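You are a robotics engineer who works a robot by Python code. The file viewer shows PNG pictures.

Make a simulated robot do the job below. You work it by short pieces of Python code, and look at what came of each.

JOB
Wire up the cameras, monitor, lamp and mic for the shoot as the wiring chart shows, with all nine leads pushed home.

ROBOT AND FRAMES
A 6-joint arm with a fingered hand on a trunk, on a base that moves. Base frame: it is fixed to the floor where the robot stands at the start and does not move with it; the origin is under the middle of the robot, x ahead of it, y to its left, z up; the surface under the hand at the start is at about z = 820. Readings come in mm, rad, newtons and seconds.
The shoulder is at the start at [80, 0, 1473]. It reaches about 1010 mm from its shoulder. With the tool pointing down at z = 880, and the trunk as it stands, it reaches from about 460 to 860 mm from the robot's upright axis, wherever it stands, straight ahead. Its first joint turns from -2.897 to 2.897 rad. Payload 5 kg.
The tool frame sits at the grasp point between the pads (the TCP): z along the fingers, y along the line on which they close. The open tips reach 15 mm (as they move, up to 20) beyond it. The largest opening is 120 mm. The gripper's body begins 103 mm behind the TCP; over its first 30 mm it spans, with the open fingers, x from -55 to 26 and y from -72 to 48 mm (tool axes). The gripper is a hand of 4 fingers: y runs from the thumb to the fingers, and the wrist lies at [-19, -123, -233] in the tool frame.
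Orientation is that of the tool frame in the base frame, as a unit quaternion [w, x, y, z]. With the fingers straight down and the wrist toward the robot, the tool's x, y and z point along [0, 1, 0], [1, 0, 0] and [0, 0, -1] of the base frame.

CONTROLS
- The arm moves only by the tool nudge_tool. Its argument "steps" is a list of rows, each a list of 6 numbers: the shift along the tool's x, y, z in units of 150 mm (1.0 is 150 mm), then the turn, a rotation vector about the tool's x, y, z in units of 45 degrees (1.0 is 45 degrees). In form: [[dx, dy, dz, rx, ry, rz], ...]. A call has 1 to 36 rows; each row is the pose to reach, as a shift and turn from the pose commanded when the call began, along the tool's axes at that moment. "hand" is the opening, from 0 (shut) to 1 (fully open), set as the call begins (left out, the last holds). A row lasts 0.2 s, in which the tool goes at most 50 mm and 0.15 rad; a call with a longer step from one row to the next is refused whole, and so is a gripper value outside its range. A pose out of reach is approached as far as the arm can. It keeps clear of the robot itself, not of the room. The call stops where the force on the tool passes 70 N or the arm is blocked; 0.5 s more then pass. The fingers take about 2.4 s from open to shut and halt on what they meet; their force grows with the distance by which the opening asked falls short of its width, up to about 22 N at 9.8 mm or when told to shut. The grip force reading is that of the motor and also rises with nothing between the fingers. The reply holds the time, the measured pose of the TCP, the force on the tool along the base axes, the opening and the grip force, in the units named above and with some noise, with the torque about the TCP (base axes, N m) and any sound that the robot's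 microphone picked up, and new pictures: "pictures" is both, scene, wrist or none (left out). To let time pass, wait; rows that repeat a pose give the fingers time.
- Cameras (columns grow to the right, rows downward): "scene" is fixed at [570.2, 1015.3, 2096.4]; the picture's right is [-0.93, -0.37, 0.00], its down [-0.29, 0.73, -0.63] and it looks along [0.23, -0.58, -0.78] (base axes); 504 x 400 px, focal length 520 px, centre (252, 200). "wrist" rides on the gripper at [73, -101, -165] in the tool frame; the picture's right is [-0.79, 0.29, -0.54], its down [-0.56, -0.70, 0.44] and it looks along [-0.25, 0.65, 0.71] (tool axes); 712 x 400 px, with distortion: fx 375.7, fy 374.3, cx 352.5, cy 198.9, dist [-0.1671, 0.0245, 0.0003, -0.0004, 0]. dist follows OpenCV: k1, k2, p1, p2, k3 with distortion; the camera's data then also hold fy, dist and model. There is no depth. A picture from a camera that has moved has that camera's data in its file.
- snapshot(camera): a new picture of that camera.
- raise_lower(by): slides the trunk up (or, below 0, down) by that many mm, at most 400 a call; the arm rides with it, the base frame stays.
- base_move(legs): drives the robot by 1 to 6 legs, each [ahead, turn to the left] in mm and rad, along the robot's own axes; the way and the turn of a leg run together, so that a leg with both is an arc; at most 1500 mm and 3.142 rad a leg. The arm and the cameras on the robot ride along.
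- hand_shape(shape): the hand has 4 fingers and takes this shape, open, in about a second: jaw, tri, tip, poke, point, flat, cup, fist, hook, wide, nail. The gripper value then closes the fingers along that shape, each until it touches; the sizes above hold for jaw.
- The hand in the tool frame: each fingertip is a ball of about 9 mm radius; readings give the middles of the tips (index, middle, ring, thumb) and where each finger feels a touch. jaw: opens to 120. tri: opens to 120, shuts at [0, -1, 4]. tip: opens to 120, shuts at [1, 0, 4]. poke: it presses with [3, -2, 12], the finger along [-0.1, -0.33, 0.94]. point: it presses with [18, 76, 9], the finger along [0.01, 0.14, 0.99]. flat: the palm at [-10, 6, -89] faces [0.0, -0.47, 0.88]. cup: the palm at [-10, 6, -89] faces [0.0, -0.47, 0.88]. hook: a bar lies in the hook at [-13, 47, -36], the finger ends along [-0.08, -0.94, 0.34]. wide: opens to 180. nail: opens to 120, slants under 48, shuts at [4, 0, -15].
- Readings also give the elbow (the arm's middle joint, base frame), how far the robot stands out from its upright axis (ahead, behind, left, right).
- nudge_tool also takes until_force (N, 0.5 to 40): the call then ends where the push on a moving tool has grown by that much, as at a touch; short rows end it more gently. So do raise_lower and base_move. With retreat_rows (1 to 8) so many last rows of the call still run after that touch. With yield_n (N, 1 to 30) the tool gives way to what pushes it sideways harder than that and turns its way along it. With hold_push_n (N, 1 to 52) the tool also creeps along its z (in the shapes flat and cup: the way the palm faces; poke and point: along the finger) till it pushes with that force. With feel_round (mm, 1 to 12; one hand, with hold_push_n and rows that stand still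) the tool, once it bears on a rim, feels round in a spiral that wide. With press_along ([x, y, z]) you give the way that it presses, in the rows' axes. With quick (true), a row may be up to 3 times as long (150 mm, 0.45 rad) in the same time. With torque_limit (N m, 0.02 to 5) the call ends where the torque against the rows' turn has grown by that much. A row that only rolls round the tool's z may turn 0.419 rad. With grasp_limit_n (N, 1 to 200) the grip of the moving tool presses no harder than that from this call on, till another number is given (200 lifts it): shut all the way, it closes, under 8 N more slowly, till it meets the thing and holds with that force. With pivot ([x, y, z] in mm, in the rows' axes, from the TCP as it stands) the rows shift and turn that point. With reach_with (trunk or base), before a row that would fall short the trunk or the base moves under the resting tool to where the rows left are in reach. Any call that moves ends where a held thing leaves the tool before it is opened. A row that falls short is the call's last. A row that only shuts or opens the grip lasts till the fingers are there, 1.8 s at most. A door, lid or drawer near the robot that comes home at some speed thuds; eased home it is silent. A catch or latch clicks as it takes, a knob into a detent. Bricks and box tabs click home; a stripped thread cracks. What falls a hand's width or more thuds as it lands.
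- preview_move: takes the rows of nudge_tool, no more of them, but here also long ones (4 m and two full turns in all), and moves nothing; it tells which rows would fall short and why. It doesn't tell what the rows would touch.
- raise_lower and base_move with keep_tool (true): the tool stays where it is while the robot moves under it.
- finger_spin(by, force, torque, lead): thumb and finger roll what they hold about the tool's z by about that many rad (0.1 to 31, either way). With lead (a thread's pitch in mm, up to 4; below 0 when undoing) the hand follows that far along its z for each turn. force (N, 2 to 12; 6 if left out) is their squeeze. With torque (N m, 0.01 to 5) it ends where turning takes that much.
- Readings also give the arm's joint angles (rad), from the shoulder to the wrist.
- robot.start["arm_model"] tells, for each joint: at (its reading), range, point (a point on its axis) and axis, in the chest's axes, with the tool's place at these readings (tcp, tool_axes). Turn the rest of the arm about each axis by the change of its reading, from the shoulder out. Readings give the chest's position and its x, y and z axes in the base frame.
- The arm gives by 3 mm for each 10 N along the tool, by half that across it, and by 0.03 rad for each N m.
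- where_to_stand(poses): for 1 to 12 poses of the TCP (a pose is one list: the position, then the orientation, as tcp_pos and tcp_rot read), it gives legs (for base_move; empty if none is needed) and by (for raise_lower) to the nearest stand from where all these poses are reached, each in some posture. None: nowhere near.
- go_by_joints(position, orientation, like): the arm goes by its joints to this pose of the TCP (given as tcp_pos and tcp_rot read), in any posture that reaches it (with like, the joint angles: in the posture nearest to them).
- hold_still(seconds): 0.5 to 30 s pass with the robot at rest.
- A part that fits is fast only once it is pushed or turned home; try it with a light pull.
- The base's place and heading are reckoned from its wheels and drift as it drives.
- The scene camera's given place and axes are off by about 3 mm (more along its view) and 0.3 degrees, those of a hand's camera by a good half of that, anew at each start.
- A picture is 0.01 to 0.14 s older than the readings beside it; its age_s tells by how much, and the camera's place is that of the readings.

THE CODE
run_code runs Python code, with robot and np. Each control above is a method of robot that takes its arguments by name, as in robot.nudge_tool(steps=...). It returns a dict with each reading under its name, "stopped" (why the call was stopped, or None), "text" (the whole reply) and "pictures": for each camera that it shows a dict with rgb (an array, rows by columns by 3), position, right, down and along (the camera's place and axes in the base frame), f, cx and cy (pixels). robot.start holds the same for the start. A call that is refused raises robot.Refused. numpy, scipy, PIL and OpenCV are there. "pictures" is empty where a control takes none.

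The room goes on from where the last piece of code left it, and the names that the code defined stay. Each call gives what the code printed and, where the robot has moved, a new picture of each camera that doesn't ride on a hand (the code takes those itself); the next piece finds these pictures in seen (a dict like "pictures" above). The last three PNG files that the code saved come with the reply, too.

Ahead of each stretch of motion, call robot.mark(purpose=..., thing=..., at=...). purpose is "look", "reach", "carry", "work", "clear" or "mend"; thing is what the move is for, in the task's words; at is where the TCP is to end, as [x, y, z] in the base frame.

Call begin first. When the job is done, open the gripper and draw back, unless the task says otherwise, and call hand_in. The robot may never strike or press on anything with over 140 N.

Request:
begin()

```text
The code runs in /workdir/runs/start0.
clock: 0.0
tcp_pos: [684.5, -342.3, 1186.9]
tcp_rot: [0.0, 0.708, 0.707, 0.0]
contact_force: [0.1, -0.1, -0.6]
ft_torque: [-0.01, -0.03, -0.03]
width: 119.6
finger_force: 0.0
shape: jaw
fingertips: [[8.1, 68.2, 4.4], [-14.1, 68.7, 5.3], [-35.2, 69.0, -0.4], [-0.5, -69.7, 2.3]]
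joint angles: [0.644, 0.819, 0.0, 1.484, 0.375, -1.747, -0.471]
elbow: [340.0, -195.6, 1218.8]
trunk travel left (down, up): [-752.0, 88.0]
robot x, y, heading: [0.2, -0.9, -0.001]
stands out: [777.0, 296.0, 338.0, 414.0]
chest position: [0.4, -1.1, 1473.0]
chest axes: [[1.0, 0.0, -0.0001], [0.0, 1.0, 0.0001], [0.0001, -0.0001, 1.0]]
at 0 s; pictures: scene
```

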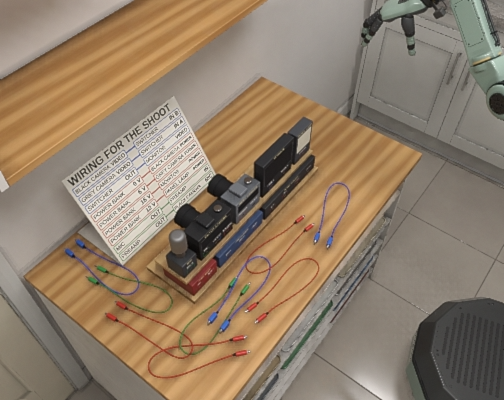

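```python
from PIL import Image
import json
s=robot.start
for k,v in s.items():
    if k!='pictures': print(k, v)
for k,p in s['pictures'].items():
    print(k,{a:b for a,b in p.items() if a!='rgb'})
r=robot.snapshot(camera='scene'); 
print(r.keys())
p=r['pictures']['scene']
Image.fromarray(p['rgb']).resize((1512,1200),Image.LANCZOS).save('s.png')
r=robot.snapshot(camera='wrist'); 
p=r['pictures']['wrist']
print({a:b for a,b in p.items() if a!='rgb'})
Image.fromarray(p['rgb']).resize((1424,800),Image.LANCZOS).save('w.png')
```

```text
stopped None
text clock: 0.0
tcp_pos: [684.5, -342.3, 1186.9]
tcp_rot: [0.0, 0.708, 0.707, 0.0]
contact_force: [0.1, -0.1, -0.6]
ft_torque: [-0.01, -0.03, -0.03]
width: 119.6
finger_force: 0.0
shape: jaw
fingertips: [[8.1, 68.2, 4.4], [-14.1, 68.7, 5.3], [-35.2, 69.0, -0.4], [-0.5, -69.7, 2.3]]
joint angles: [0.644, 0.819, 0.0, 1.484, 0.375, -1.747, -0.471]
elbow: [340.0, -195.6, 1218.8]
trunk travel left (down, up): [-752.0, 88.0]
robot x, y, heading: [0.2, -0.9, -0.001]
stands out: [777.0, 296.0, 338.0, 414.0]
chest position: [0.4, -1.1, 1473.0]
chest axes: [[1.0, 0.0, -0.0001], [0.0, 1.0, 0.0001], [0.0001, -0.0001, 1.0]]
clock 0.0
tcp_pos [684.5, -342.3, 1186.9]
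tcp_rot [0.0, 0.708, 0.707, 0.0]
contact_force [0.1, -0.1, -0.6]
ft_torque [-0.01, -0.03, -0.03]
width 119.6
finger_force 0.0
shape jaw
fingertips [[8.1, 68.2, 4.4], [-14.1, 68.7, 5.3], [-35.2, 69.0, -0.4], [-0.5, -69.7, 2.3]]
joint angles [0.644, 0.819, 0.0, 1.484, 0.375, -1.747, -0.471]
elbow [340.0, -195.6, 1218.8]
trunk travel left (down, up) [-752.0, 88.0]
robot x, y, heading [0.2, -0.9, -0.001]
stands out [777.0, 296.0, 338.0, 414.0]
chest position [0.4, -1.1, 1473.0]
chest axes [[1.0, 0.0, -0.0001], [0.0, 1.0, 0.0001], [0.0001, -0.0001, 1.0]]
arm_model {'at': [0.64403, 0.81856, 0.0, 1.48336, 0.37577, -1.74673, -0.47124], 'range': [[-2.86234, 2.86234], [-1.15192, 2.16421], [0.0, 0.0], [0.03491, 2.56563], [-2.86234, 2.86234], [-2.00713, 2.00713], [-3.00197, 3.00197]], 'point': [[79.8, 0.2, 105.1], [79.8, 0.2, 0.1], [151.2, -53.4, -83.4], [338.7, -194.2, -249.8], [424.1, -258.4, -205.9], [561.7, -361.6, -51.6], [603.8, -361.7, -107.5]], 'axis': [[0.0001, -0.0001, -1.0], [-0.6005, -0.7996, 0.0], [0.0, 0.0, 0.0], [-0.6005, -0.7996, 0.0], [0.5952, -0.4469, 0.6678], [-0.3627, -0.891, -0.2731], [0.6019, -0.0003, -0.7986]], 'slides': [False, False, False, False, False, False, False], 'tcp': [684.6, -342.3, -284.6], 'tool_axes': [[0.0001, 1.0, -0.0002], [1.0, -0.0001, 0.0001], [0.0001, -0.0002, -1.0]]}
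scene {'position': array([ 570.2, 1015.3, 2096.4]), 'right': array([-0.9296, -0.3685,  0.    ]), 'down': array([-0.2875,  0.7254, -0.6254]), 'along': array([ 0.2305, -0.5814, -0.7803]), 'f': 520.0, 'cx': 252.0, 'cy': 200.0, 'age_s': 0.071}
wrist {'position': array([ 584.9, -269.2, 1353.8]), 'right': array([ 0.288 , -0.7901,  0.5412]), 'down': array([-0.7006, -0.5591, -0.4434]), 'along': array([ 0.6528, -0.2515, -0.7145]), 'f': 375.7, 'cx': 352.5, 'cy': 198.9, 'fy': 374.3, 'dist': array([-0.1671,  0.0245,  0.0003, -0.0004,  0.    ]), 'model': 'radial', 'age_s': 0.027}
dict_keys(['stopped', 'text', 'taken', 'pictures'])
{'position': array([ 584.9, -269.2, 1353.8]), 'right': array([ 0.288 , -0.7901,  0.5412]), 'down': array([-0.7006, -0.5591, -0.4434]), 'along': array([ 0.6528, -0.2515, -0.7145]), 'f': 375.7, 'cx': 352.5, 'cy': 198.9, 'fy': 374.3, 'dist': array([-0.1671,  0.0245,  0.0003, -0.0004,  0.    ]), 'model': 'radial', 'age_s': 0.027}
at 0 s; pictures: s.png, w.png
```

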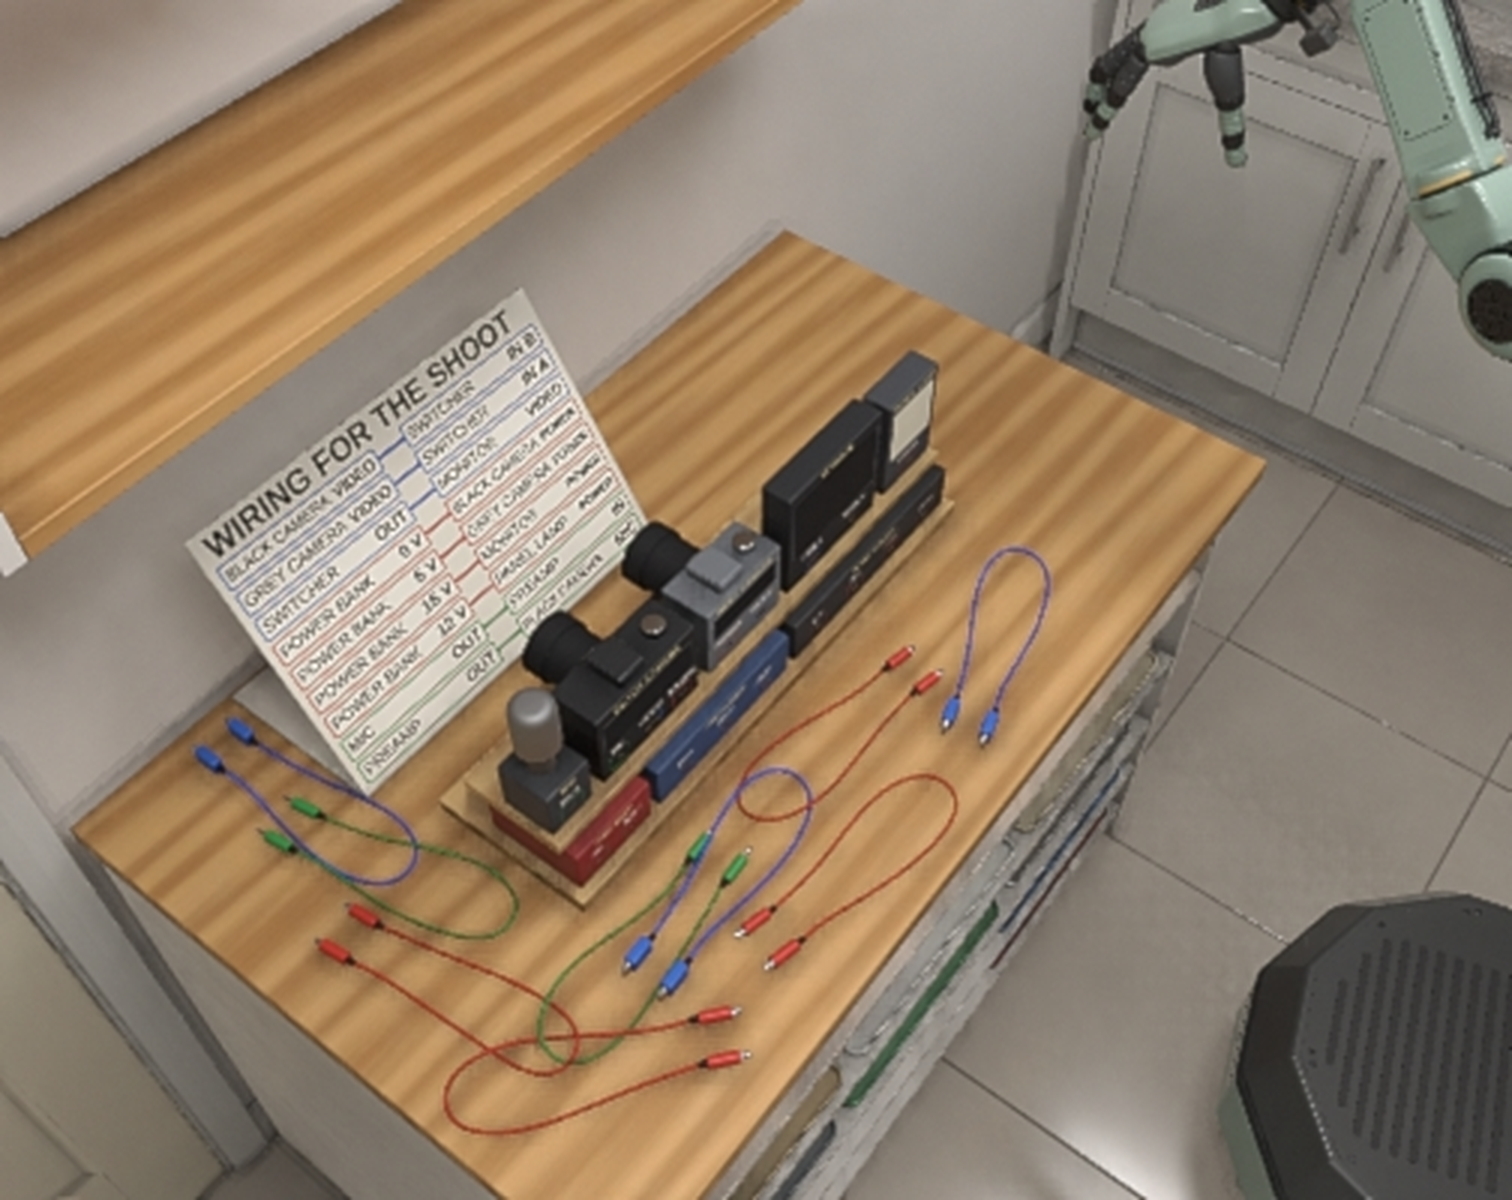

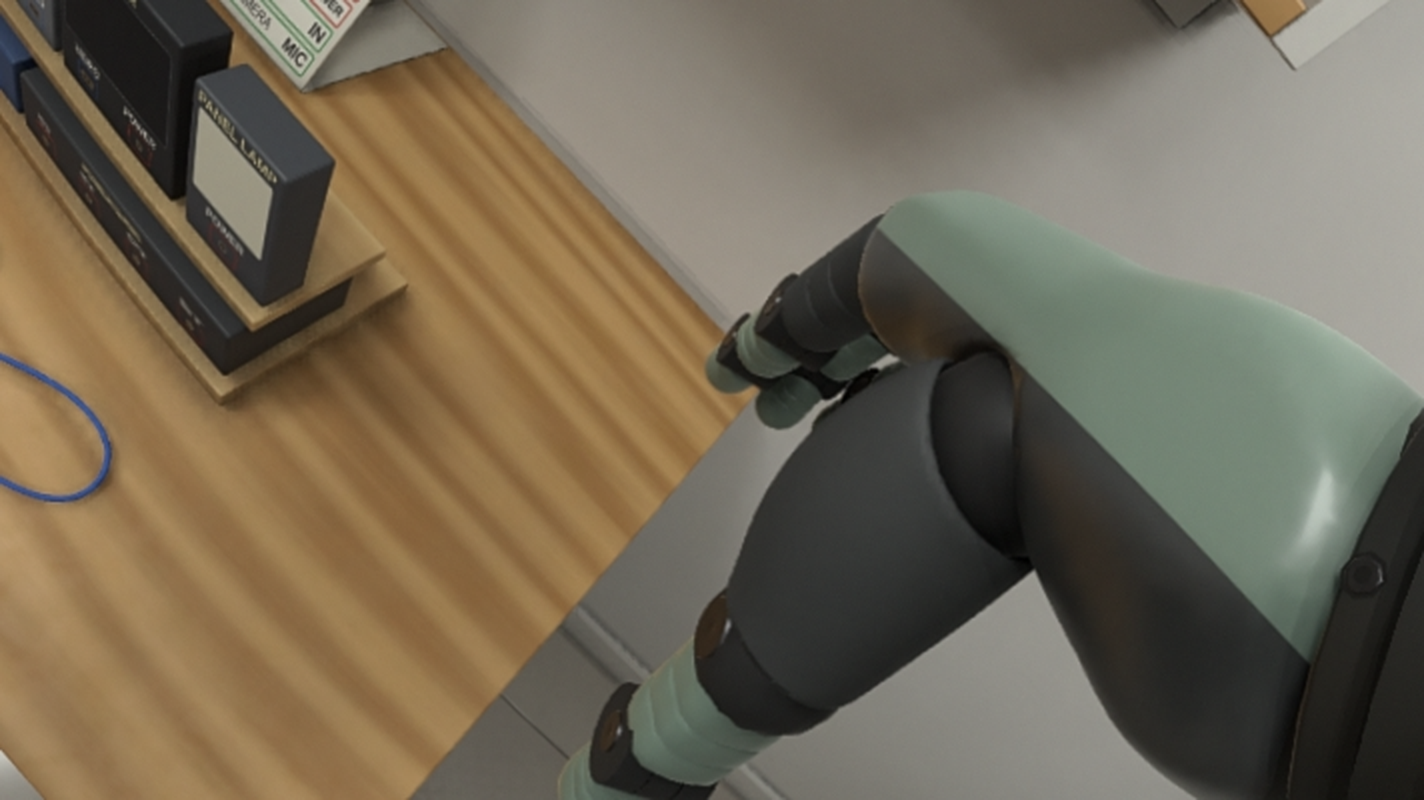

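```python
import cv2, time
from scipy.spatial.transform import Rotation as Rot
np.set_printoptions(precision=3,suppress=True,linewidth=160)
def snap(cam,n=1):
    ims=[]
    for i in range(n):
        p=robot.snapshot(camera=cam)['pictures'][cam]; ims.append(p['rgb'].astype(np.float32))
    p=dict(p); p['rgb']=np.clip(np.mean(ims,0)+0.5,0,255).astype(np.uint8); p['f32']=np.mean(ims,0)
    return p
def camR(p):
    M=np.array([p['right'],p['down'],p['along']],float).T
    U,_,Vt=np.linalg.svd(M); return U@Vt
def KD(p):
    K=np.array([[p['f'],0,p['cx']],[0,p.get('fy',p['f']),p['cy']],[0,0,1.]]); D=np.array(p.get('dist',np.zeros(5)),float)
    return K,D
def ray(p,u,v):
    K,D=KD(p)
    x=cv2.undistortPointsIter(np.array([[[u,v]]],float),K,D,None,None,(3,100,1e-9))[0,0]
    d=camR(p)@np.array([x[0],x[1],1.]); return np.array(p['position'],float),d/np.linalg.norm(d)
def onz(p,u,v,z):
    o,d=ray(p,u,v); return o+d*(z-o[2])/d[2]
def onplane(p,u,v,p0,n):
    o,d=ray(p,u,v); return o+d*((np.array(p0)-o)@n)/(d@n)
def proj(p,X):
    X=np.atleast_2d(np.array(X,float)); K,D=KD(p)
    c=(X-np.array(p['position']))@camR(p)
    x=c[:,0]/c[:,2]; y=c[:,1]/c[:,2]; r2=x*x+y*y
    k=1+D[0]*r2+D[1]*r2*r2
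    xd=x*k+2*D[2]*x*y+D[3]*(r2+2*x*x); yd=y*k+D[2]*(r2+2*y*y)+2*D[3]*x*y
    return np.stack([K[0,0]*xd+K[0,2],K[1,1]*yd+K[1,2]],1)
def tri(obs):
    A=np.zeros((3,3));b=np.zeros(3);rs=[]
    for p,u,v in obs:
        o,d=ray(p,u,v); P=np.eye(3)-np.outer(d,d); A+=P;b+=P@o; rs.append((o,P))
    X=np.linalg.solve(A,b); return X,[round(float(np.linalg.norm(P@(X-o))),2) for o,P in rs]
def crop(p,u0,v0,u1,v1,s,name,grid=None,gamma=1.0,pts=None):
    im=p['f32'] if 'f32' in p else p['rgb'].astype(np.float32)
    u0=max(0,int(u0));v0=max(0,int(v0));u1=min(im.shape[1],int(u1));v1=min(im.shape[0],int(v1))
    c=im[v0:v1,u0:u1]
    c=cv2.resize(c,None,fx=s,fy=s,interpolation=cv2.INTER_CUBIC)
    c=(255*(np.clip(c,0,255)/255)**gamma).astype(np.uint8).copy()
    if grid:
        for u in range((u0//grid+1)*grid,u1,grid):
            x=int((u-u0+0.5)*s); cv2.line(c,(x,0),(x,8),(255,255,0),1); cv2.putText(c,str(u),(x-12,20),0,0.4,(255,255,0),1)
        for v in range((v0//grid+1)*grid,v1,grid):
            y=int((v-v0+0.5)*s); cv2.line(c,(0,y),(8,y),(255,255,0),1); cv2.putText(c,str(v),(10,y+4),0,0.4,(255,255,0),1)
    if pts is not None:
        for u,v in pts:
            cv2.drawMarker(c,(int((u-u0+0.5)*s),int((v-v0+0.5)*s)),(0,255,255),cv2.MARKER_CROSS,9,1)
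    if name: Image.fromarray(c).save(name)
    return c
S0=snap('scene',12); W0=snap('wrist',8)
crop(S0,55,90,225,270,7,'a.png',grid=20)
crop(S0,140,110,325,310,6,'b.png',grid=20,gamma=0.6)
for nm,(u,v) in dict(c1=(786,231),c2=(1265,461),c3=(73,831),e=(700,1198),rb0=(585,905),rb1=(953,503),rb2=(441,801)).items():
    print(nm,onz(S0,u/3-.33,v/3-.33,820))
```

```text
c1 [1138.527 -520.276  820.   ]
c2 [ 488.335 -335.665  820.   ]
c3 [1441.651  557.596  820.   ]
e [763.491 651.868 820.   ]
rb0 [962.019 450.223 820.   ]
rb1 [ 797.118 -144.389  820.   ]
rb2 [1136.73   401.563  820.   ]
at 0 s; pictures: a.png, b.png
```

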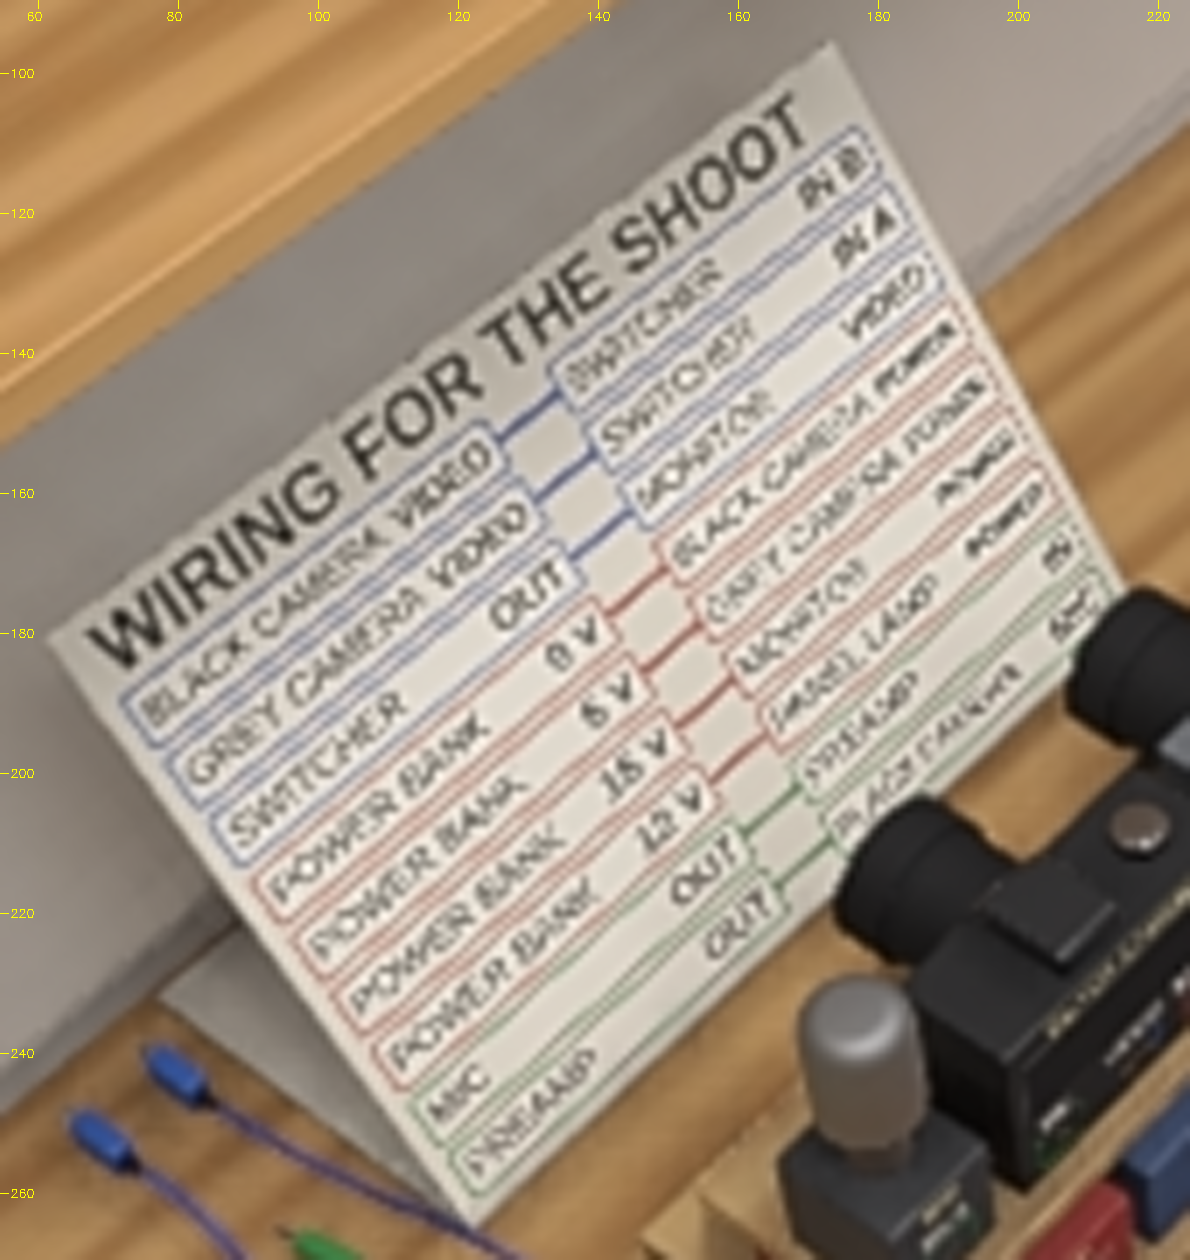

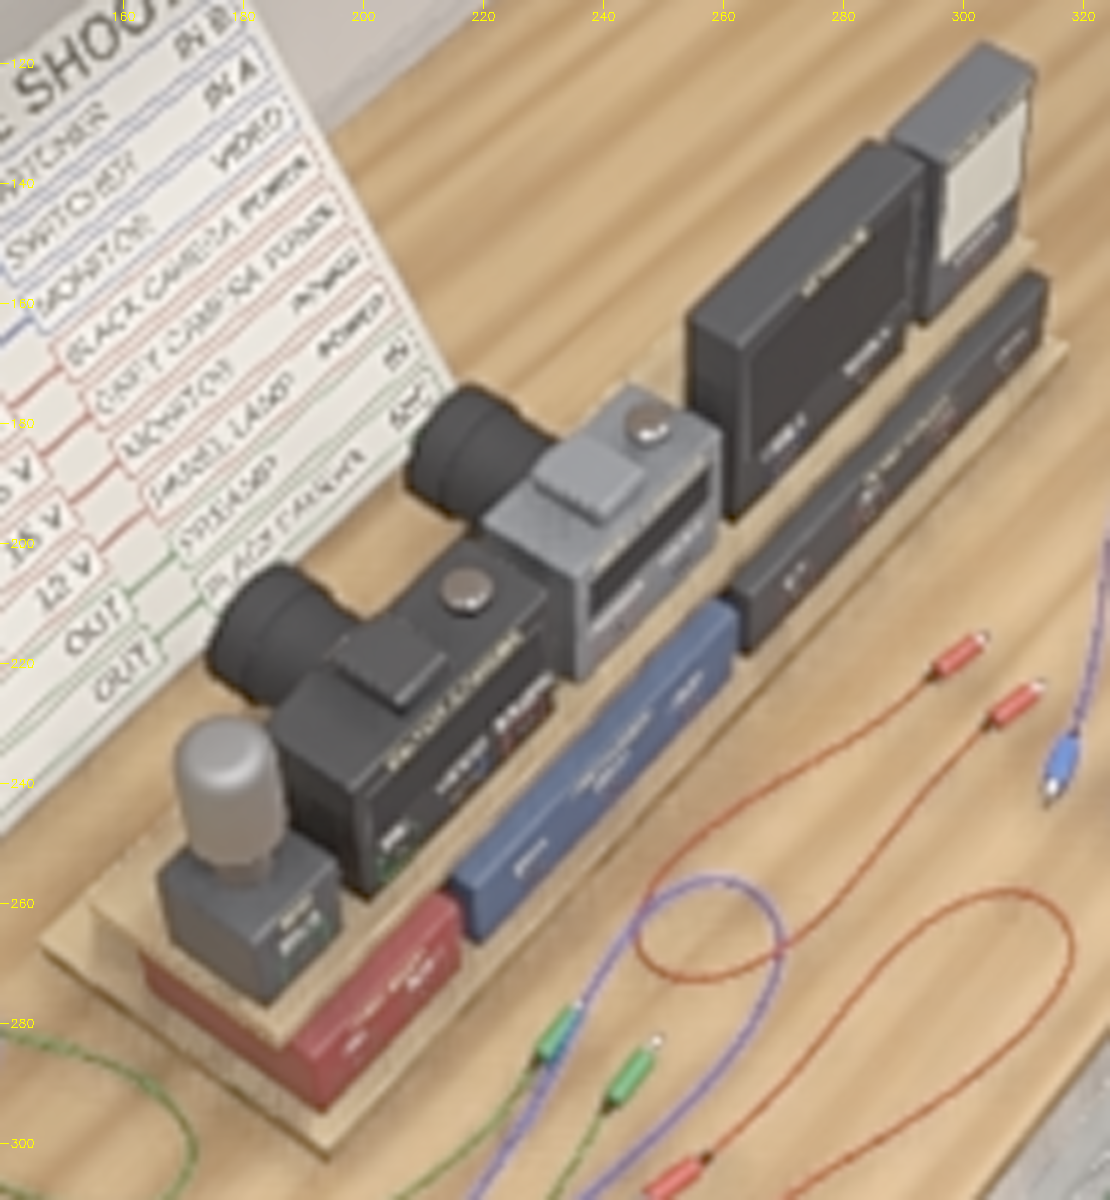

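```python
th=np.radians(-15.65)
A=np.array([np.cos(th),np.sin(th),0]); B=np.array([-np.sin(th),np.cos(th),0]); Z=np.array([0,0,1.])
RB=np.array([A,B,Z]).T
def toB(X): return np.array(X,float)@RB
def fromB(x): return np.array(x,float)@RB.T
def ortho(p,z,a0,a1,b0,b1,s,name,gamma=1.0,step=50):
    # up = +a, right = -b
    aa=a1-(np.arange(int((a1-a0)*s))+.5)/s; bb=b1-(np.arange(int((b1-b0)*s))+.5)/s
    G=np.stack(np.meshgrid(aa,bb,indexing='ij'),-1).reshape(-1,2)
    X=fromB(np.c_[G,np.full(len(G),z)])
    uv=proj(p,X).reshape(len(aa),len(bb),2).astype(np.float32)
    c=(X-np.array(p['position']))@camR(p)
    bad=((c[:,2]<=0)|((c[:,0]**2+c[:,1]**2)>2.4*c[:,2]**2)).reshape(len(aa),len(bb)); uv[bad]=-10
    im=cv2.remap(p['f32'],uv[...,0],uv[...,1],cv2.INTER_CUBIC)
    im=(255*(np.clip(im,0,255)/255)**gamma).astype(np.uint8).copy()
    for a in range(int(np.ceil(a0/step)*step),int(a1),step):
        y=int((a1-a)*s); cv2.line(im,(0,y),(10,y),(255,255,0),1); cv2.putText(im,str(a),(12,y+4),0,0.4,(255,255,0),1)
        for b in range(int(np.ceil(b0/step)*step),int(b1),step):
            cv2.circle(im,(int((b1-b)*s),y),1,(255,255,255),-1)
    for b in range(int(np.ceil(b0/step)*step),int(b1),step):
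        x=int((b1-b)*s); cv2.line(im,(x,0),(x,10),(255,255,0),1); cv2.putText(im,str(b),(x-12,22),0,0.4,(255,255,0),1)
    if name: Image.fromarray(im).save(name)
    return im
ortho(S0,825,520,1280,-250,980,1.3,'a.png')
print(tri([(S0,953/3-.33,503/3-.33),(W0,222/2-.25,403/2-.25)]))
crop(W0,0,0,240,220,5,'b.png',grid=20,gamma=0.6)
```

```text
(array([ 795.47 , -130.043,  836.481]), [1.3, 1.3])
at 0 s; pictures: a.png, b.png
```

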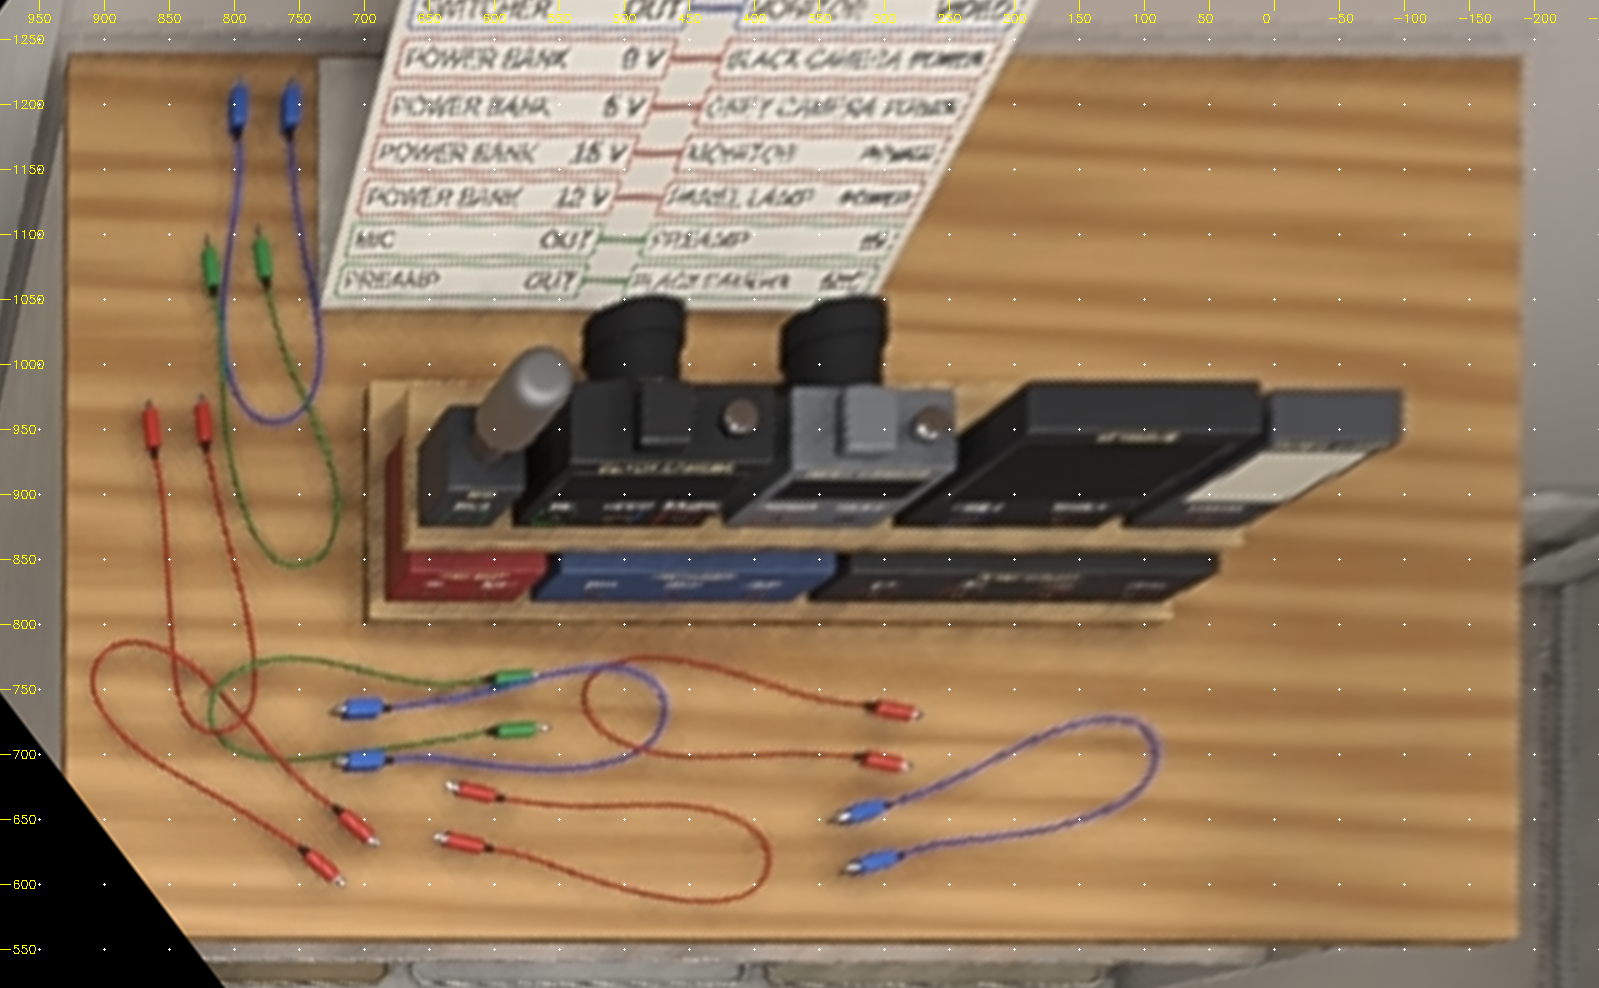

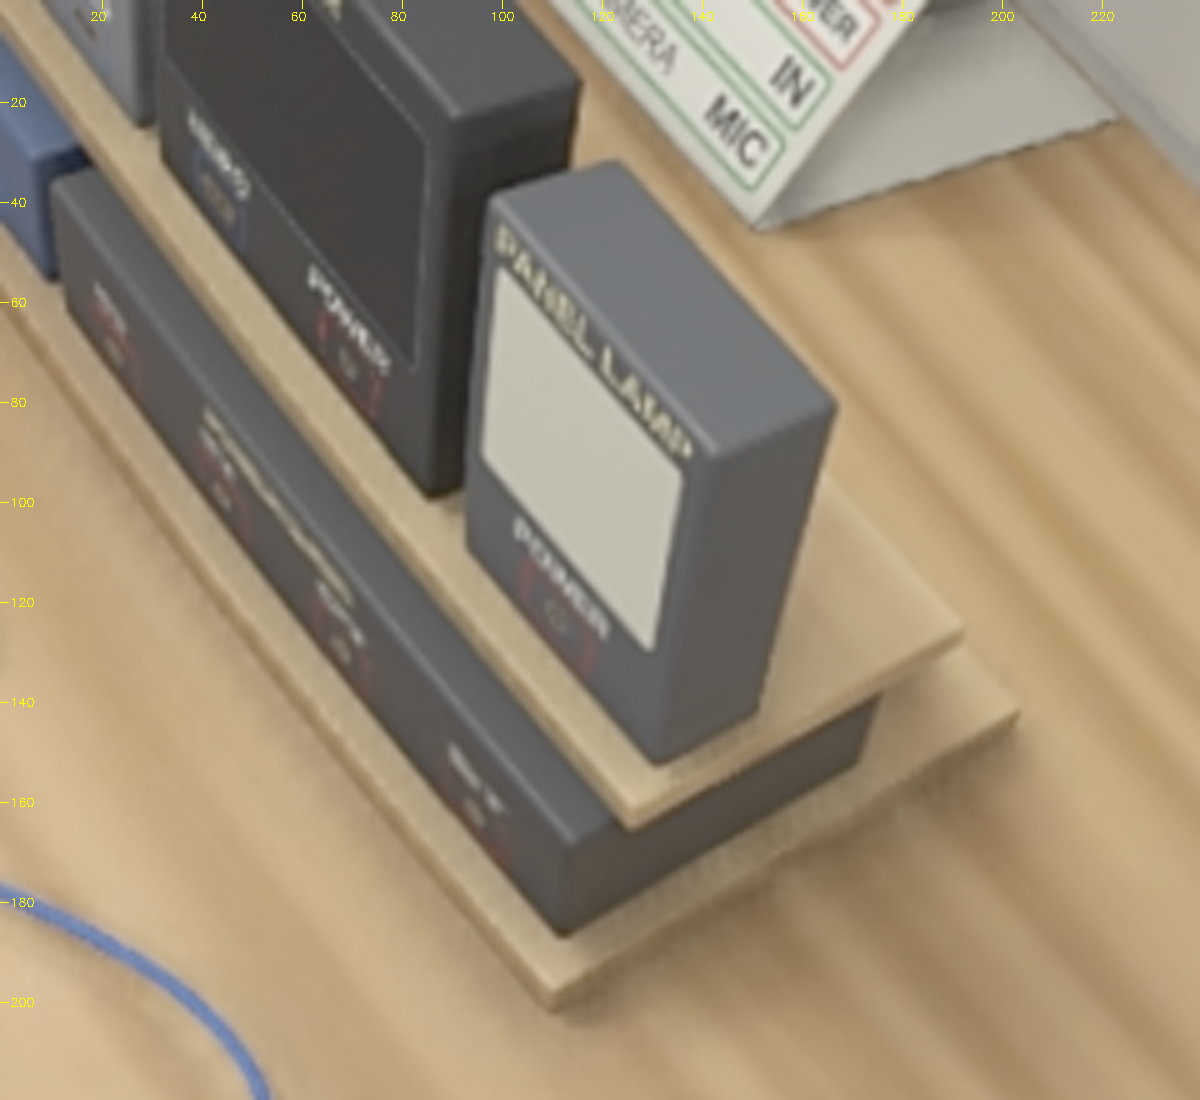

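```python
def ona(p,u,v,a): return toB(onplane(p,u,v,A*a,A))
for u,v in [(0,237),(410,0)]:
    print('shelf back',ona(S0,u/3-.33,v/3-.33,1245))
zs=ona(S0,0,237/3,1245)[2]
for u,v in [(25,530),(780,0)]:
    print('shelf front',toB(onz(S0,u/3-.33,v/3-.33,zs)))
def sb(x,y): return (S0,140+x/6-.5,110+y/6-.5)
def wb(x,y): return (W0,x/5-.5,y/5-.5)
for nm,s_,w_ in [('lamp top front right',(1036,72),(716,456)),('lamp top back right',(984,42),(836,402)),('lamp top front left',(942,166),(490,203)),('lamp bot front left',(924,325),(466,548)),
   ('mon top front right',(925,168),(458,116)),('mon bot front left',(733,522),(161,158)),('pb top front right',(1048,283),(574,843)),('pb bot front left',(748,655),(66,310)),('pb top front left',(748,601),(53,186)),('base fr right',(1068,346),(555,992))]:
    X,e=tri([sb(*s_),wb(*w_)]); print(nm,toB(X),e)
AM=robot.start['arm_model']
JI=[0,1,3,4,5,6]
q0=np.array(AM['at'])[JI]; PT=np.array(AM['point'])[JI]; AX=np.array(AM['axis'])[JI]; AX/=np.linalg.norm(AX,axis=1)[:,None]
RNG=np.array(AM['range'])[JI]; T0p=np.array(AM['tcp']); T0R=np.array(AM['tool_axes']).T
def rodr(a,t):
    K=np.array([[0,-a[2],a[1]],[a[2],0,-a[0]],[-a[1],a[0],0]]); return np.eye(3)+np.sin(t)*K+(1-np.cos(t))*K@K
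def fk(q):
    R=np.eye(3);t=np.zeros(3);ps=[];axs=[]
    for i in range(6):
        ps.append(R@PT[i]+t); axs.append(R@AX[i])
        Ri=rodr(AX[i],q[i]-q0[i]); t=R@(PT[i]-Ri@PT[i])+t; R=R@Ri
    return R@T0p+t,R@T0R,np.array(ps),np.array(axs)
p,R,ps,axs=fk(np.zeros(6)); print(p,R,ps,axs,sep='\n')
print('wrist in tool',(PT[4]-T0p)@T0R,'flange axis',AX[5]@T0R)
```

```text
shelf back [1245.     745.098 1393.434]
shelf back [1245.     339.956 1387.454]
shelf front [ 999.683  905.088 1392.347]
shelf front [ 991.926  157.927 1392.347]
lamp top front right [ 834.686  102.271 1030.855] [2.92, 2.92]
lamp top back right [ 865.535  102.004 1033.091] [2.25, 2.25]
lamp top front left [ 834.688  184.782 1029.442] [2.4, 2.4]
lamp bot front left [836.07  183.318 911.673] [0.66, 0.66]
mon top front right [ 834.978  200.622 1040.722] [2.8, 2.8]
mon bot front left [836.747 347.286 910.467] [0.47, 0.47]
pb top front right [812.179 103.232 893.26 ] [3.02, 3.02]
pb bot front left [811.677 367.231 843.414] [0.76, 0.76]
pb top front left [812.071 369.502 890.865] [1.84, 1.84]
base fr right [800.844  91.706 840.853] [2.8, 2.8]
[   37.846    19.547 -1007.01 ]
[[-0.     0.799 -0.602]
 [ 1.     0.    -0.   ]
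 [-0.    -0.602 -0.799]]
[[  79.8      0.2    105.1  ]
 [  79.796    0.192    0.1  ]
 [ 118.528    0.182 -407.049]
 [  79.867    0.126 -515.894]
 [  79.844    0.205 -746.962]
 [  79.873    0.114 -816.942]]
[[ 0. -0. -1.]
 [-0. -1.  0.]
 [-0. -1.  0.]
 [ 0. -0. -1.]
 [-0. -1.  0.]
 [ 0. -0. -1.]]
wrist in tool [ -19.359 -122.875 -233.008] flange axis [-0.     0.602  0.799]
at 0 s; pictures: none, as the robot has not moved
```

```python
robot.mark(purpose='reach',thing='first lead plug',at=list(fromB([690,300,900])))
r=robot.hand_shape(shape='tip'); print(r['text'])
W1=snap('wrist',4); S1=snap('scene',6)
crop(W1,0,0,712,400,2,'a.png')
crop(S1,340,0,504,130,7,'b.png',gamma=0.7)
```

```text
clock: 0.9
tcp_pos: [684.4, -342.3, 1187.1]
tcp_rot: [0.0, 0.708, 0.707, 0.0]
contact_force: [0.4, -0.5, 0.3]
ft_torque: [0.01, 0.02, 0.04]
width: 116.2
finger_force: 0.0
shape: tip
fingertips: [[0.6, 63.9, 4.6], [-11.9, -4.8, -49.6], [-33.3, -9.3, -62.8], [-0.3, -70.3, 2.6]]
joint angles: [0.644, 0.819, 0.0, 1.484, 0.375, -1.747, -0.471]
elbow: [340.0, -195.6, 1218.8]
trunk travel left (down, up): [-752.0, 88.0]
robot x, y, heading: [0.2, -0.9, -0.001]
stands out: [761.0, 296.0, 338.0, 414.0]
chest position: [0.2, -1.1, 1473.0]
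chest axes: [[1.0, 0.0, 0.0], [0.0, 1.0, 0.0001], [0.0, -0.0001, 1.0]]
at 1 s; pictures: scene, a.png, b.png
```

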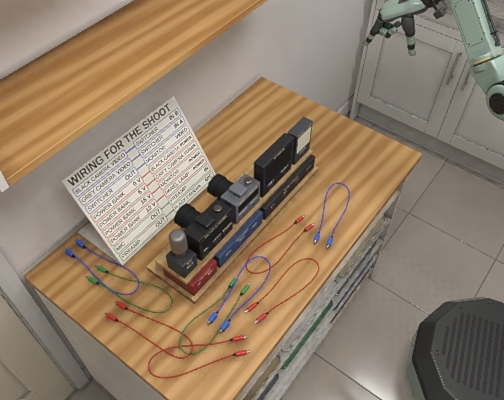

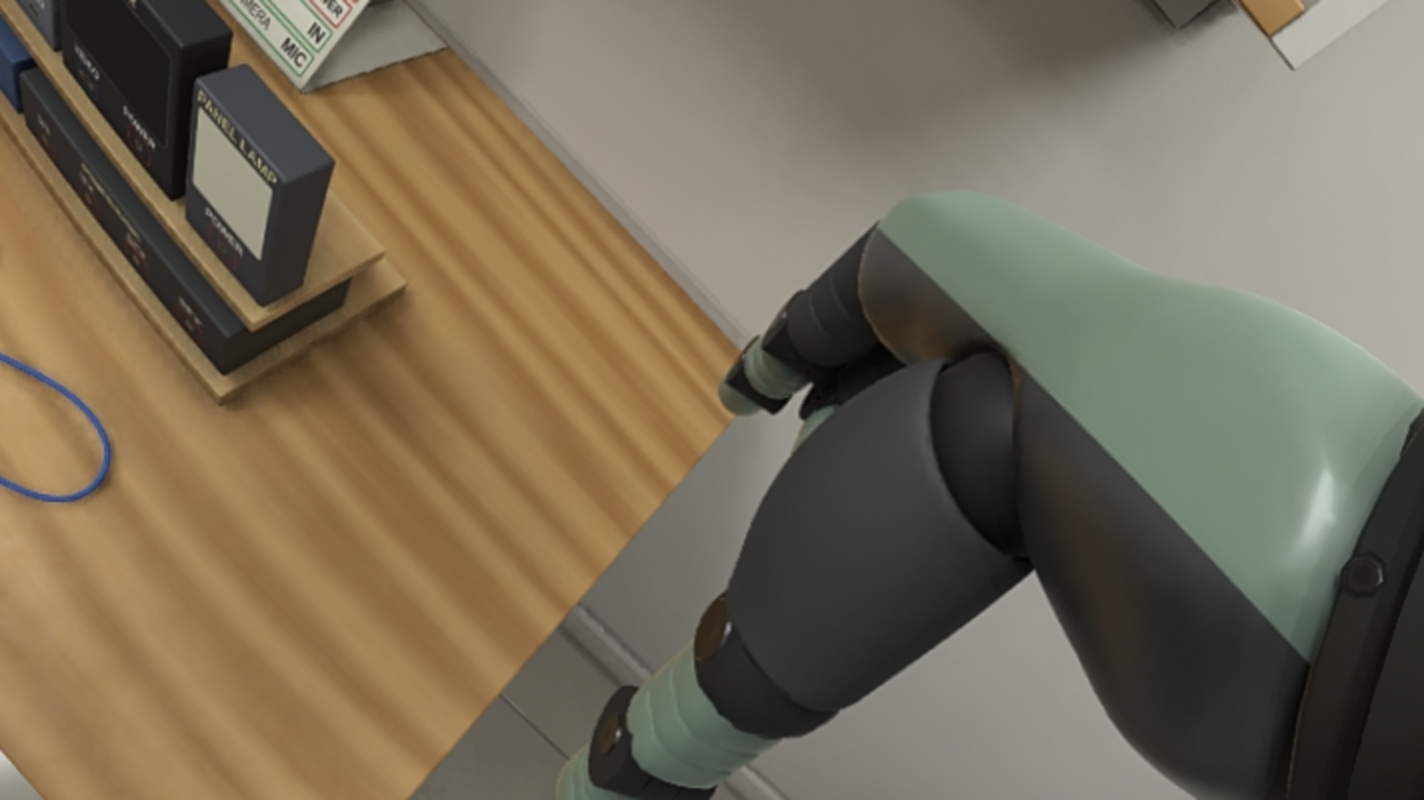

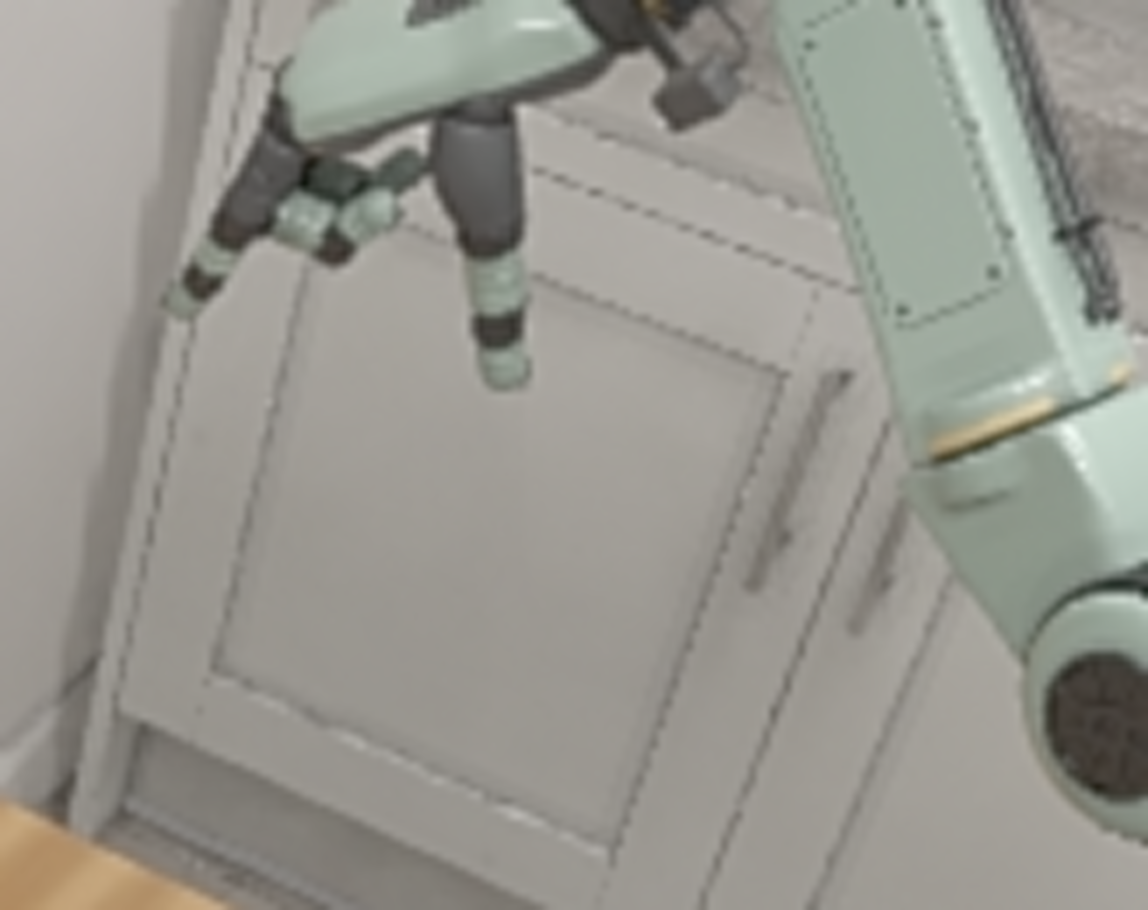

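```python
def toolR(yaw,pitch,cfg=1,roll=0):
    # bench coords; plug direction yaw (deg from +a toward +b); hand leans back by pitch
    d=np.array([np.cos(np.radians(yaw)),np.sin(np.radians(yaw)),0]); f=np.radians(pitch)
    z=d*np.sin(f)-Z*np.cos(f); x=cfg*(d*np.cos(f)+Z*np.sin(f)); y=np.cross(z,x)
    return rodr(d,np.radians(roll))@np.array([x,y,z]).T
L1=np.hypot(38.73,407.15);L2=np.hypot(38.68,339.91);o1=np.arctan2(38.73,407.15);o2=np.arctan2(38.68,339.91)
WT=np.array([-19.36,-122.88,-233.0]); Rz0=fk(np.zeros(6))[1]
def ik(p,R):
    # chest coords; returns both wrist branches
    w=p+R@WT-np.array([79.8,0.2,0.1]); q1=-np.arctan2(w[1],w[0]); rr=np.hypot(w[0],w[1]); D=np.linalg.norm(w)
    c=(D*D-L1*L1-L2*L2)/(2*L1*L2)
    if abs(c)>1: return []
    e=np.arccos(c); q4=e+o1+o2
    q2=np.arctan2(rr,-w[2])-np.arctan2(L2*np.sin(e),L1+L2*np.cos(e))-o1
    R3=rodr(-Z,q1)@rodr(np.array([0,-1.,0]),q2+q4); M=R3.T@R@Rz0.T
    al,be,ga=Rot.from_matrix(M).as_euler('ZYZ'); out=[]
    wr=lambda x:(x+np.pi)%(2*np.pi)-np.pi
    for a_,b_,g_ in [(al,be,ga),(al+np.pi,-be,ga+np.pi)]:
        out.append(np.array([q1,q2,q4,wr(-a_),-b_,wr(-g_)]))
    return out
print(ik(T0p,T0R),q0)
def ikB(p,R,st):
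    a,b,h,z=st; Rh=rodr(Z,np.radians(h))
    return ik(Rh.T@(np.array(p,float)-np.array([a,b,z])),Rh.T@R)
poses={'L137':((790,137,865),0),'U143':((815,143,930),0),'L410':((790,410,865),0),'L655':((790,655,865),0),'U640':((815,640,930),0),
'B3':((617,306,840),100),'R3':((632,622,840),83),'B2':((735,700,840),90),'R4':((692,298,840),-98),'G2':((719,583,840),-90),'R2':((615,733,840),-135),'R1':((950,864,840),0),'G1':((1082,778,840),0)}
for st in [(100,400,0,1473),(180,450,0,1473),(100,550,0,1520)]:
    print(st)
    for k,(p,y) in poses.items():
        s_=ikB(p,toolR(y,30),st); print(' ',k,[np.round(q,2) for q in s_])
        if y<-45: print('    -x',[np.round(q,2) for q in ikB(p,toolR(y,45,-1),st)])
for z in [250,300,350]:
    print(z,[toB(onz(S0,u/3,v/3,z)).round() for u,v in [(1237,1075),(1250,990),(1325,910),(1450,892)]])
```

```text
[array([ 0.644,  0.819,  1.483,  0.376, -1.747, -0.471]), array([ 0.644,  0.819,  1.483, -2.766,  1.747,  2.67 ])] [ 0.644  0.819  1.483  0.376 -1.747 -0.471]
(100, 400, 0, 1473)
  L137 [array([ 0.29,  0.3 ,  1.27, -0.59, -0.99,  1.65]), array([ 0.29,  0.3 ,  1.27,  2.55,  0.99, -1.5 ])]
  U143 [array([ 0.26,  0.36,  1.38, -0.56, -1.14,  1.57]), array([ 0.26,  0.36,  1.38,  2.59,  1.14, -1.57])]
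  L410 [array([-0.27,  0.29,  1.28, -0.78, -1.35,  2.11]), array([-0.27,  0.29,  1.28,  2.36,  1.35, -1.03])]
  L655 [array([-0.67,  0.7 ,  0.6 , -0.81, -1.44,  2.59]), array([-0.67,  0.7 ,  0.6 ,  2.33,  1.44, -0.55])]
  U640 [array([-0.63,  0.66,  0.86, -0.81, -1.57,  2.4 ]), array([-0.63,  0.66,  0.86,  2.34,  1.57, -0.75])]
  B3 [array([ 0.63,  0.1 ,  1.47,  0.8 , -1.44, -0.68]), array([ 0.63,  0.1 ,  1.47, -2.34,  1.44,  2.46])]
  R3 [array([-0.32, -0.12,  1.71,  0.14, -0.79,  0.56]), array([-0.32, -0.12,  1.71, -3.  ,  0.79, -2.58])]
  B2 [array([-0.37,  0.22,  1.32,  0.23, -0.75,  0.44]), array([-0.37,  0.22,  1.32, -2.91,  0.75, -2.7 ])]
  R4 []
    -x [array([-0.16,  0.1 ,  1.43, -0.92, -1.12,  0.27]), array([-0.16,  0.1 ,  1.43,  2.22,  1.12, -2.88])]
  G2 []
    -x [array([-0.68,  0.44,  0.95, -0.99, -1.35,  0.62]), array([-0.68,  0.44,  0.95,  2.15,  1.35, -2.52])]
  R2 []
    -x []
  R1 []
  G1 []
(180, 450, 0, 1473)
  L137 [array([ 0.45,  0.15,  1.48, -0.47, -0.95,  1.44]), array([ 0.45,  0.15,  1.48,  2.67,  0.95, -1.7 ])]
  U143 [array([ 0.41,  0.2 ,  1.6 , -0.45, -1.12,  1.39]), array([ 0.41,  0.2 ,  1.6 ,  2.69,  1.12, -1.75])]
  L410 [array([-0.21,  0.06,  1.59, -0.76, -1.36,  2.01]), array([-0.21,  0.06,  1.59,  2.39,  1.36, -1.13])]
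  L655 [array([-0.69,  0.35,  1.2 , -0.8 , -1.63,  2.42]), array([-0.69,  0.35,  1.2 ,  2.34,  1.63, -0.72])]
  U640 [array([-0.64,  0.37,  1.36, -0.82, -1.72,  2.26]), array([-0.64,  0.37,  1.36,  2.33,  1.72, -0.88])]
  B3 [array([ 0.85,  0.04,  1.54,  0.81, -1.61, -0.83]), array([ 0.85,  0.04,  1.54, -2.33,  1.61,  2.31])]
  R3 [array([-0.23, -0.34,  1.89,  0.24, -0.78,  0.43]), array([-0.23, -0.34,  1.89, -2.9 ,  0.78, -2.72])]
  B2 [array([-0.32, -0.02,  1.61,  0.26, -0.82,  0.39]), array([-0.32, -0.02,  1.61, -2.88,  0.82, -2.75])]
  R4 [array([ 0.07,  0.57,  0.75, -0.41, -2.03, -2.94]), array([0.07, 0.57, 0.75, 2.74, 2.03, 0.21])]
    -x [array([-0.04, -0.11,  1.66, -0.88, -1.05,  0.17]), array([-0.04, -0.11,  1.66,  2.27,  1.05, -2.98])]
  G2 []
    -x [array([-0.7 ,  0.16,  1.35, -0.97, -1.44,  0.53]), array([-0.7 ,  0.16,  1.35,  2.17,  1.44, -2.62])]
  R2 []
    -x []
  R1 []
  G1 []
(100, 550, 0, 1520)
  L137 [array([ 0.55,  0.54,  0.74, -0.57, -0.6 ,  1.57]), array([ 0.55,  0.54,  0.74,  2.57,  0.6 , -1.57])]
  U143 [array([ 0.52,  0.54,  0.95, -0.48, -0.79,  1.45]), array([ 0.52,  0.54,  0.95,  2.67,  0.79, -1.69])]
  L410 [array([ 0.04,  0.27,  1.18, -0.75, -1.04,  1.97]), array([ 0.04,  0.27,  1.18,  2.4 ,  1.04, -1.17])]
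  L655 [array([-0.45,  0.43,  0.93, -0.83, -1.33,  2.39]), array([-0.45,  0.43,  0.93,  2.31,  1.33, -0.75])]
  U640 [array([-0.4 ,  0.43,  1.12, -0.8 , -1.43,  2.22]), array([-0.4 ,  0.43,  1.12,  2.34,  1.43, -0.92])]
  B3 [array([ 0.86,  0.44,  0.84,  0.82, -1.41, -1.06]), array([ 0.86,  0.44,  0.84, -2.32,  1.41,  2.08])]
  R3 [array([ 0.14, -0.13,  1.58,  0.59, -0.83, -0.11]), array([ 0.14, -0.13,  1.58, -2.55,  0.83,  3.03])]
  B2 [array([-0.04,  0.16,  1.25,  0.57, -0.77, -0.07]), array([-0.04,  0.16,  1.25, -2.57,  0.77,  3.07])]
  R4 []
    -x [array([ 0.2 ,  0.14,  1.24, -0.88, -0.75,  0.14]), array([ 0.2 ,  0.14,  1.24,  2.26,  0.75, -3.01])]
  G2 []
    -x [array([-0.42,  0.24,  1.11, -1.01, -1.11,  0.51]), array([-0.42,  0.24,  1.11,  2.13,  1.11, -2.63])]
  R2 []
    -x []
  R1 []
  G1 []
250 [array([255., 189., 250.]), array([292.,  78., 250.]), array([264., -83., 250.]), array([ 144., -208.,  250.])]
300 [array([256., 215., 300.]), array([292., 107., 300.]), array([264., -50., 300.]), array([ 148., -171.,  300.])]
350 [array([256., 240., 350.]), array([291., 135., 350.]), array([265., -18., 350.]), array([ 151., -135.,  350.])]
at 1 s; pictures: none, as the robot has not moved
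```

```python
from scipy.optimize import fsolve, least_squares
def sim_legs(st,legs):
    a,b,h=st
    for l,t in legs:
        if abs(t)<1e-6: a+=l*np.cos(h); b+=l*np.sin(h)
        else: a+=l/t*(np.sin(h+t)-np.sin(h)); b+=-l/t*(np.cos(h+t)-np.cos(h))
        h+=t
    return np.array([a,b,h])
h0=-th
def lg(x): return [[70,x[0]],[x[1],0],[90,-x[0]-h0+0.05]]
x=fsolve(lambda x:sim_legs((0,0,h0),lg(x))[:2]-np.array([130,470]),[1.0,300]); legs=[[float(a),float(b)] for a,b in lg(x)]; print(legs)
robot.mark(purpose='reach',thing='red lead in front of the power bank',at=list(map(float,fromB([692,298,840]))))
r=robot.base_move(legs=legs); print(r['text'])
last=r
W2=snap('wrist',6); crop(W2,0,0,712,400,2,'a.png')
```

```text
[[70.0, 1.217534315577289], [363.0110925197027, 0.0], [90.0, -1.4406783435144017]]
clock: 11.1
tcp_pos: [860.1, -77.7, 1187.4]
tcp_rot: [-0.001, 0.784, 0.621, 0.001]
contact_force: [0.4, -0.6, -0.8]
ft_torque: [0.06, 0.01, 0.0]
width: 116.2
finger_force: 0.1
shape: tip
fingertips: [[0.6, 63.9, 4.6], [-13.1, -4.4, -55.1], [-33.1, -9.0, -64.7], [-0.3, -70.3, 2.6]]
joint angles: [0.646, 0.819, 0.0, 1.484, 0.377, -1.747, -0.471]
elbow: [554.3, 143.7, 1224.0]
trunk travel left (down, up): [-752.0, 88.0]
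robot x, y, heading: [270.6, 409.6, -0.23]
stands out: [761.0, 296.0, 338.0, 415.0]
chest position: [269.4, 410.8, 1473.4]
chest axes: [[0.9738, -0.2274, 0.0], [0.2274, 0.9738, 0.0003], [-0.0001, -0.0003, 1.0]]
at 11 s; pictures: scene, a.png
```

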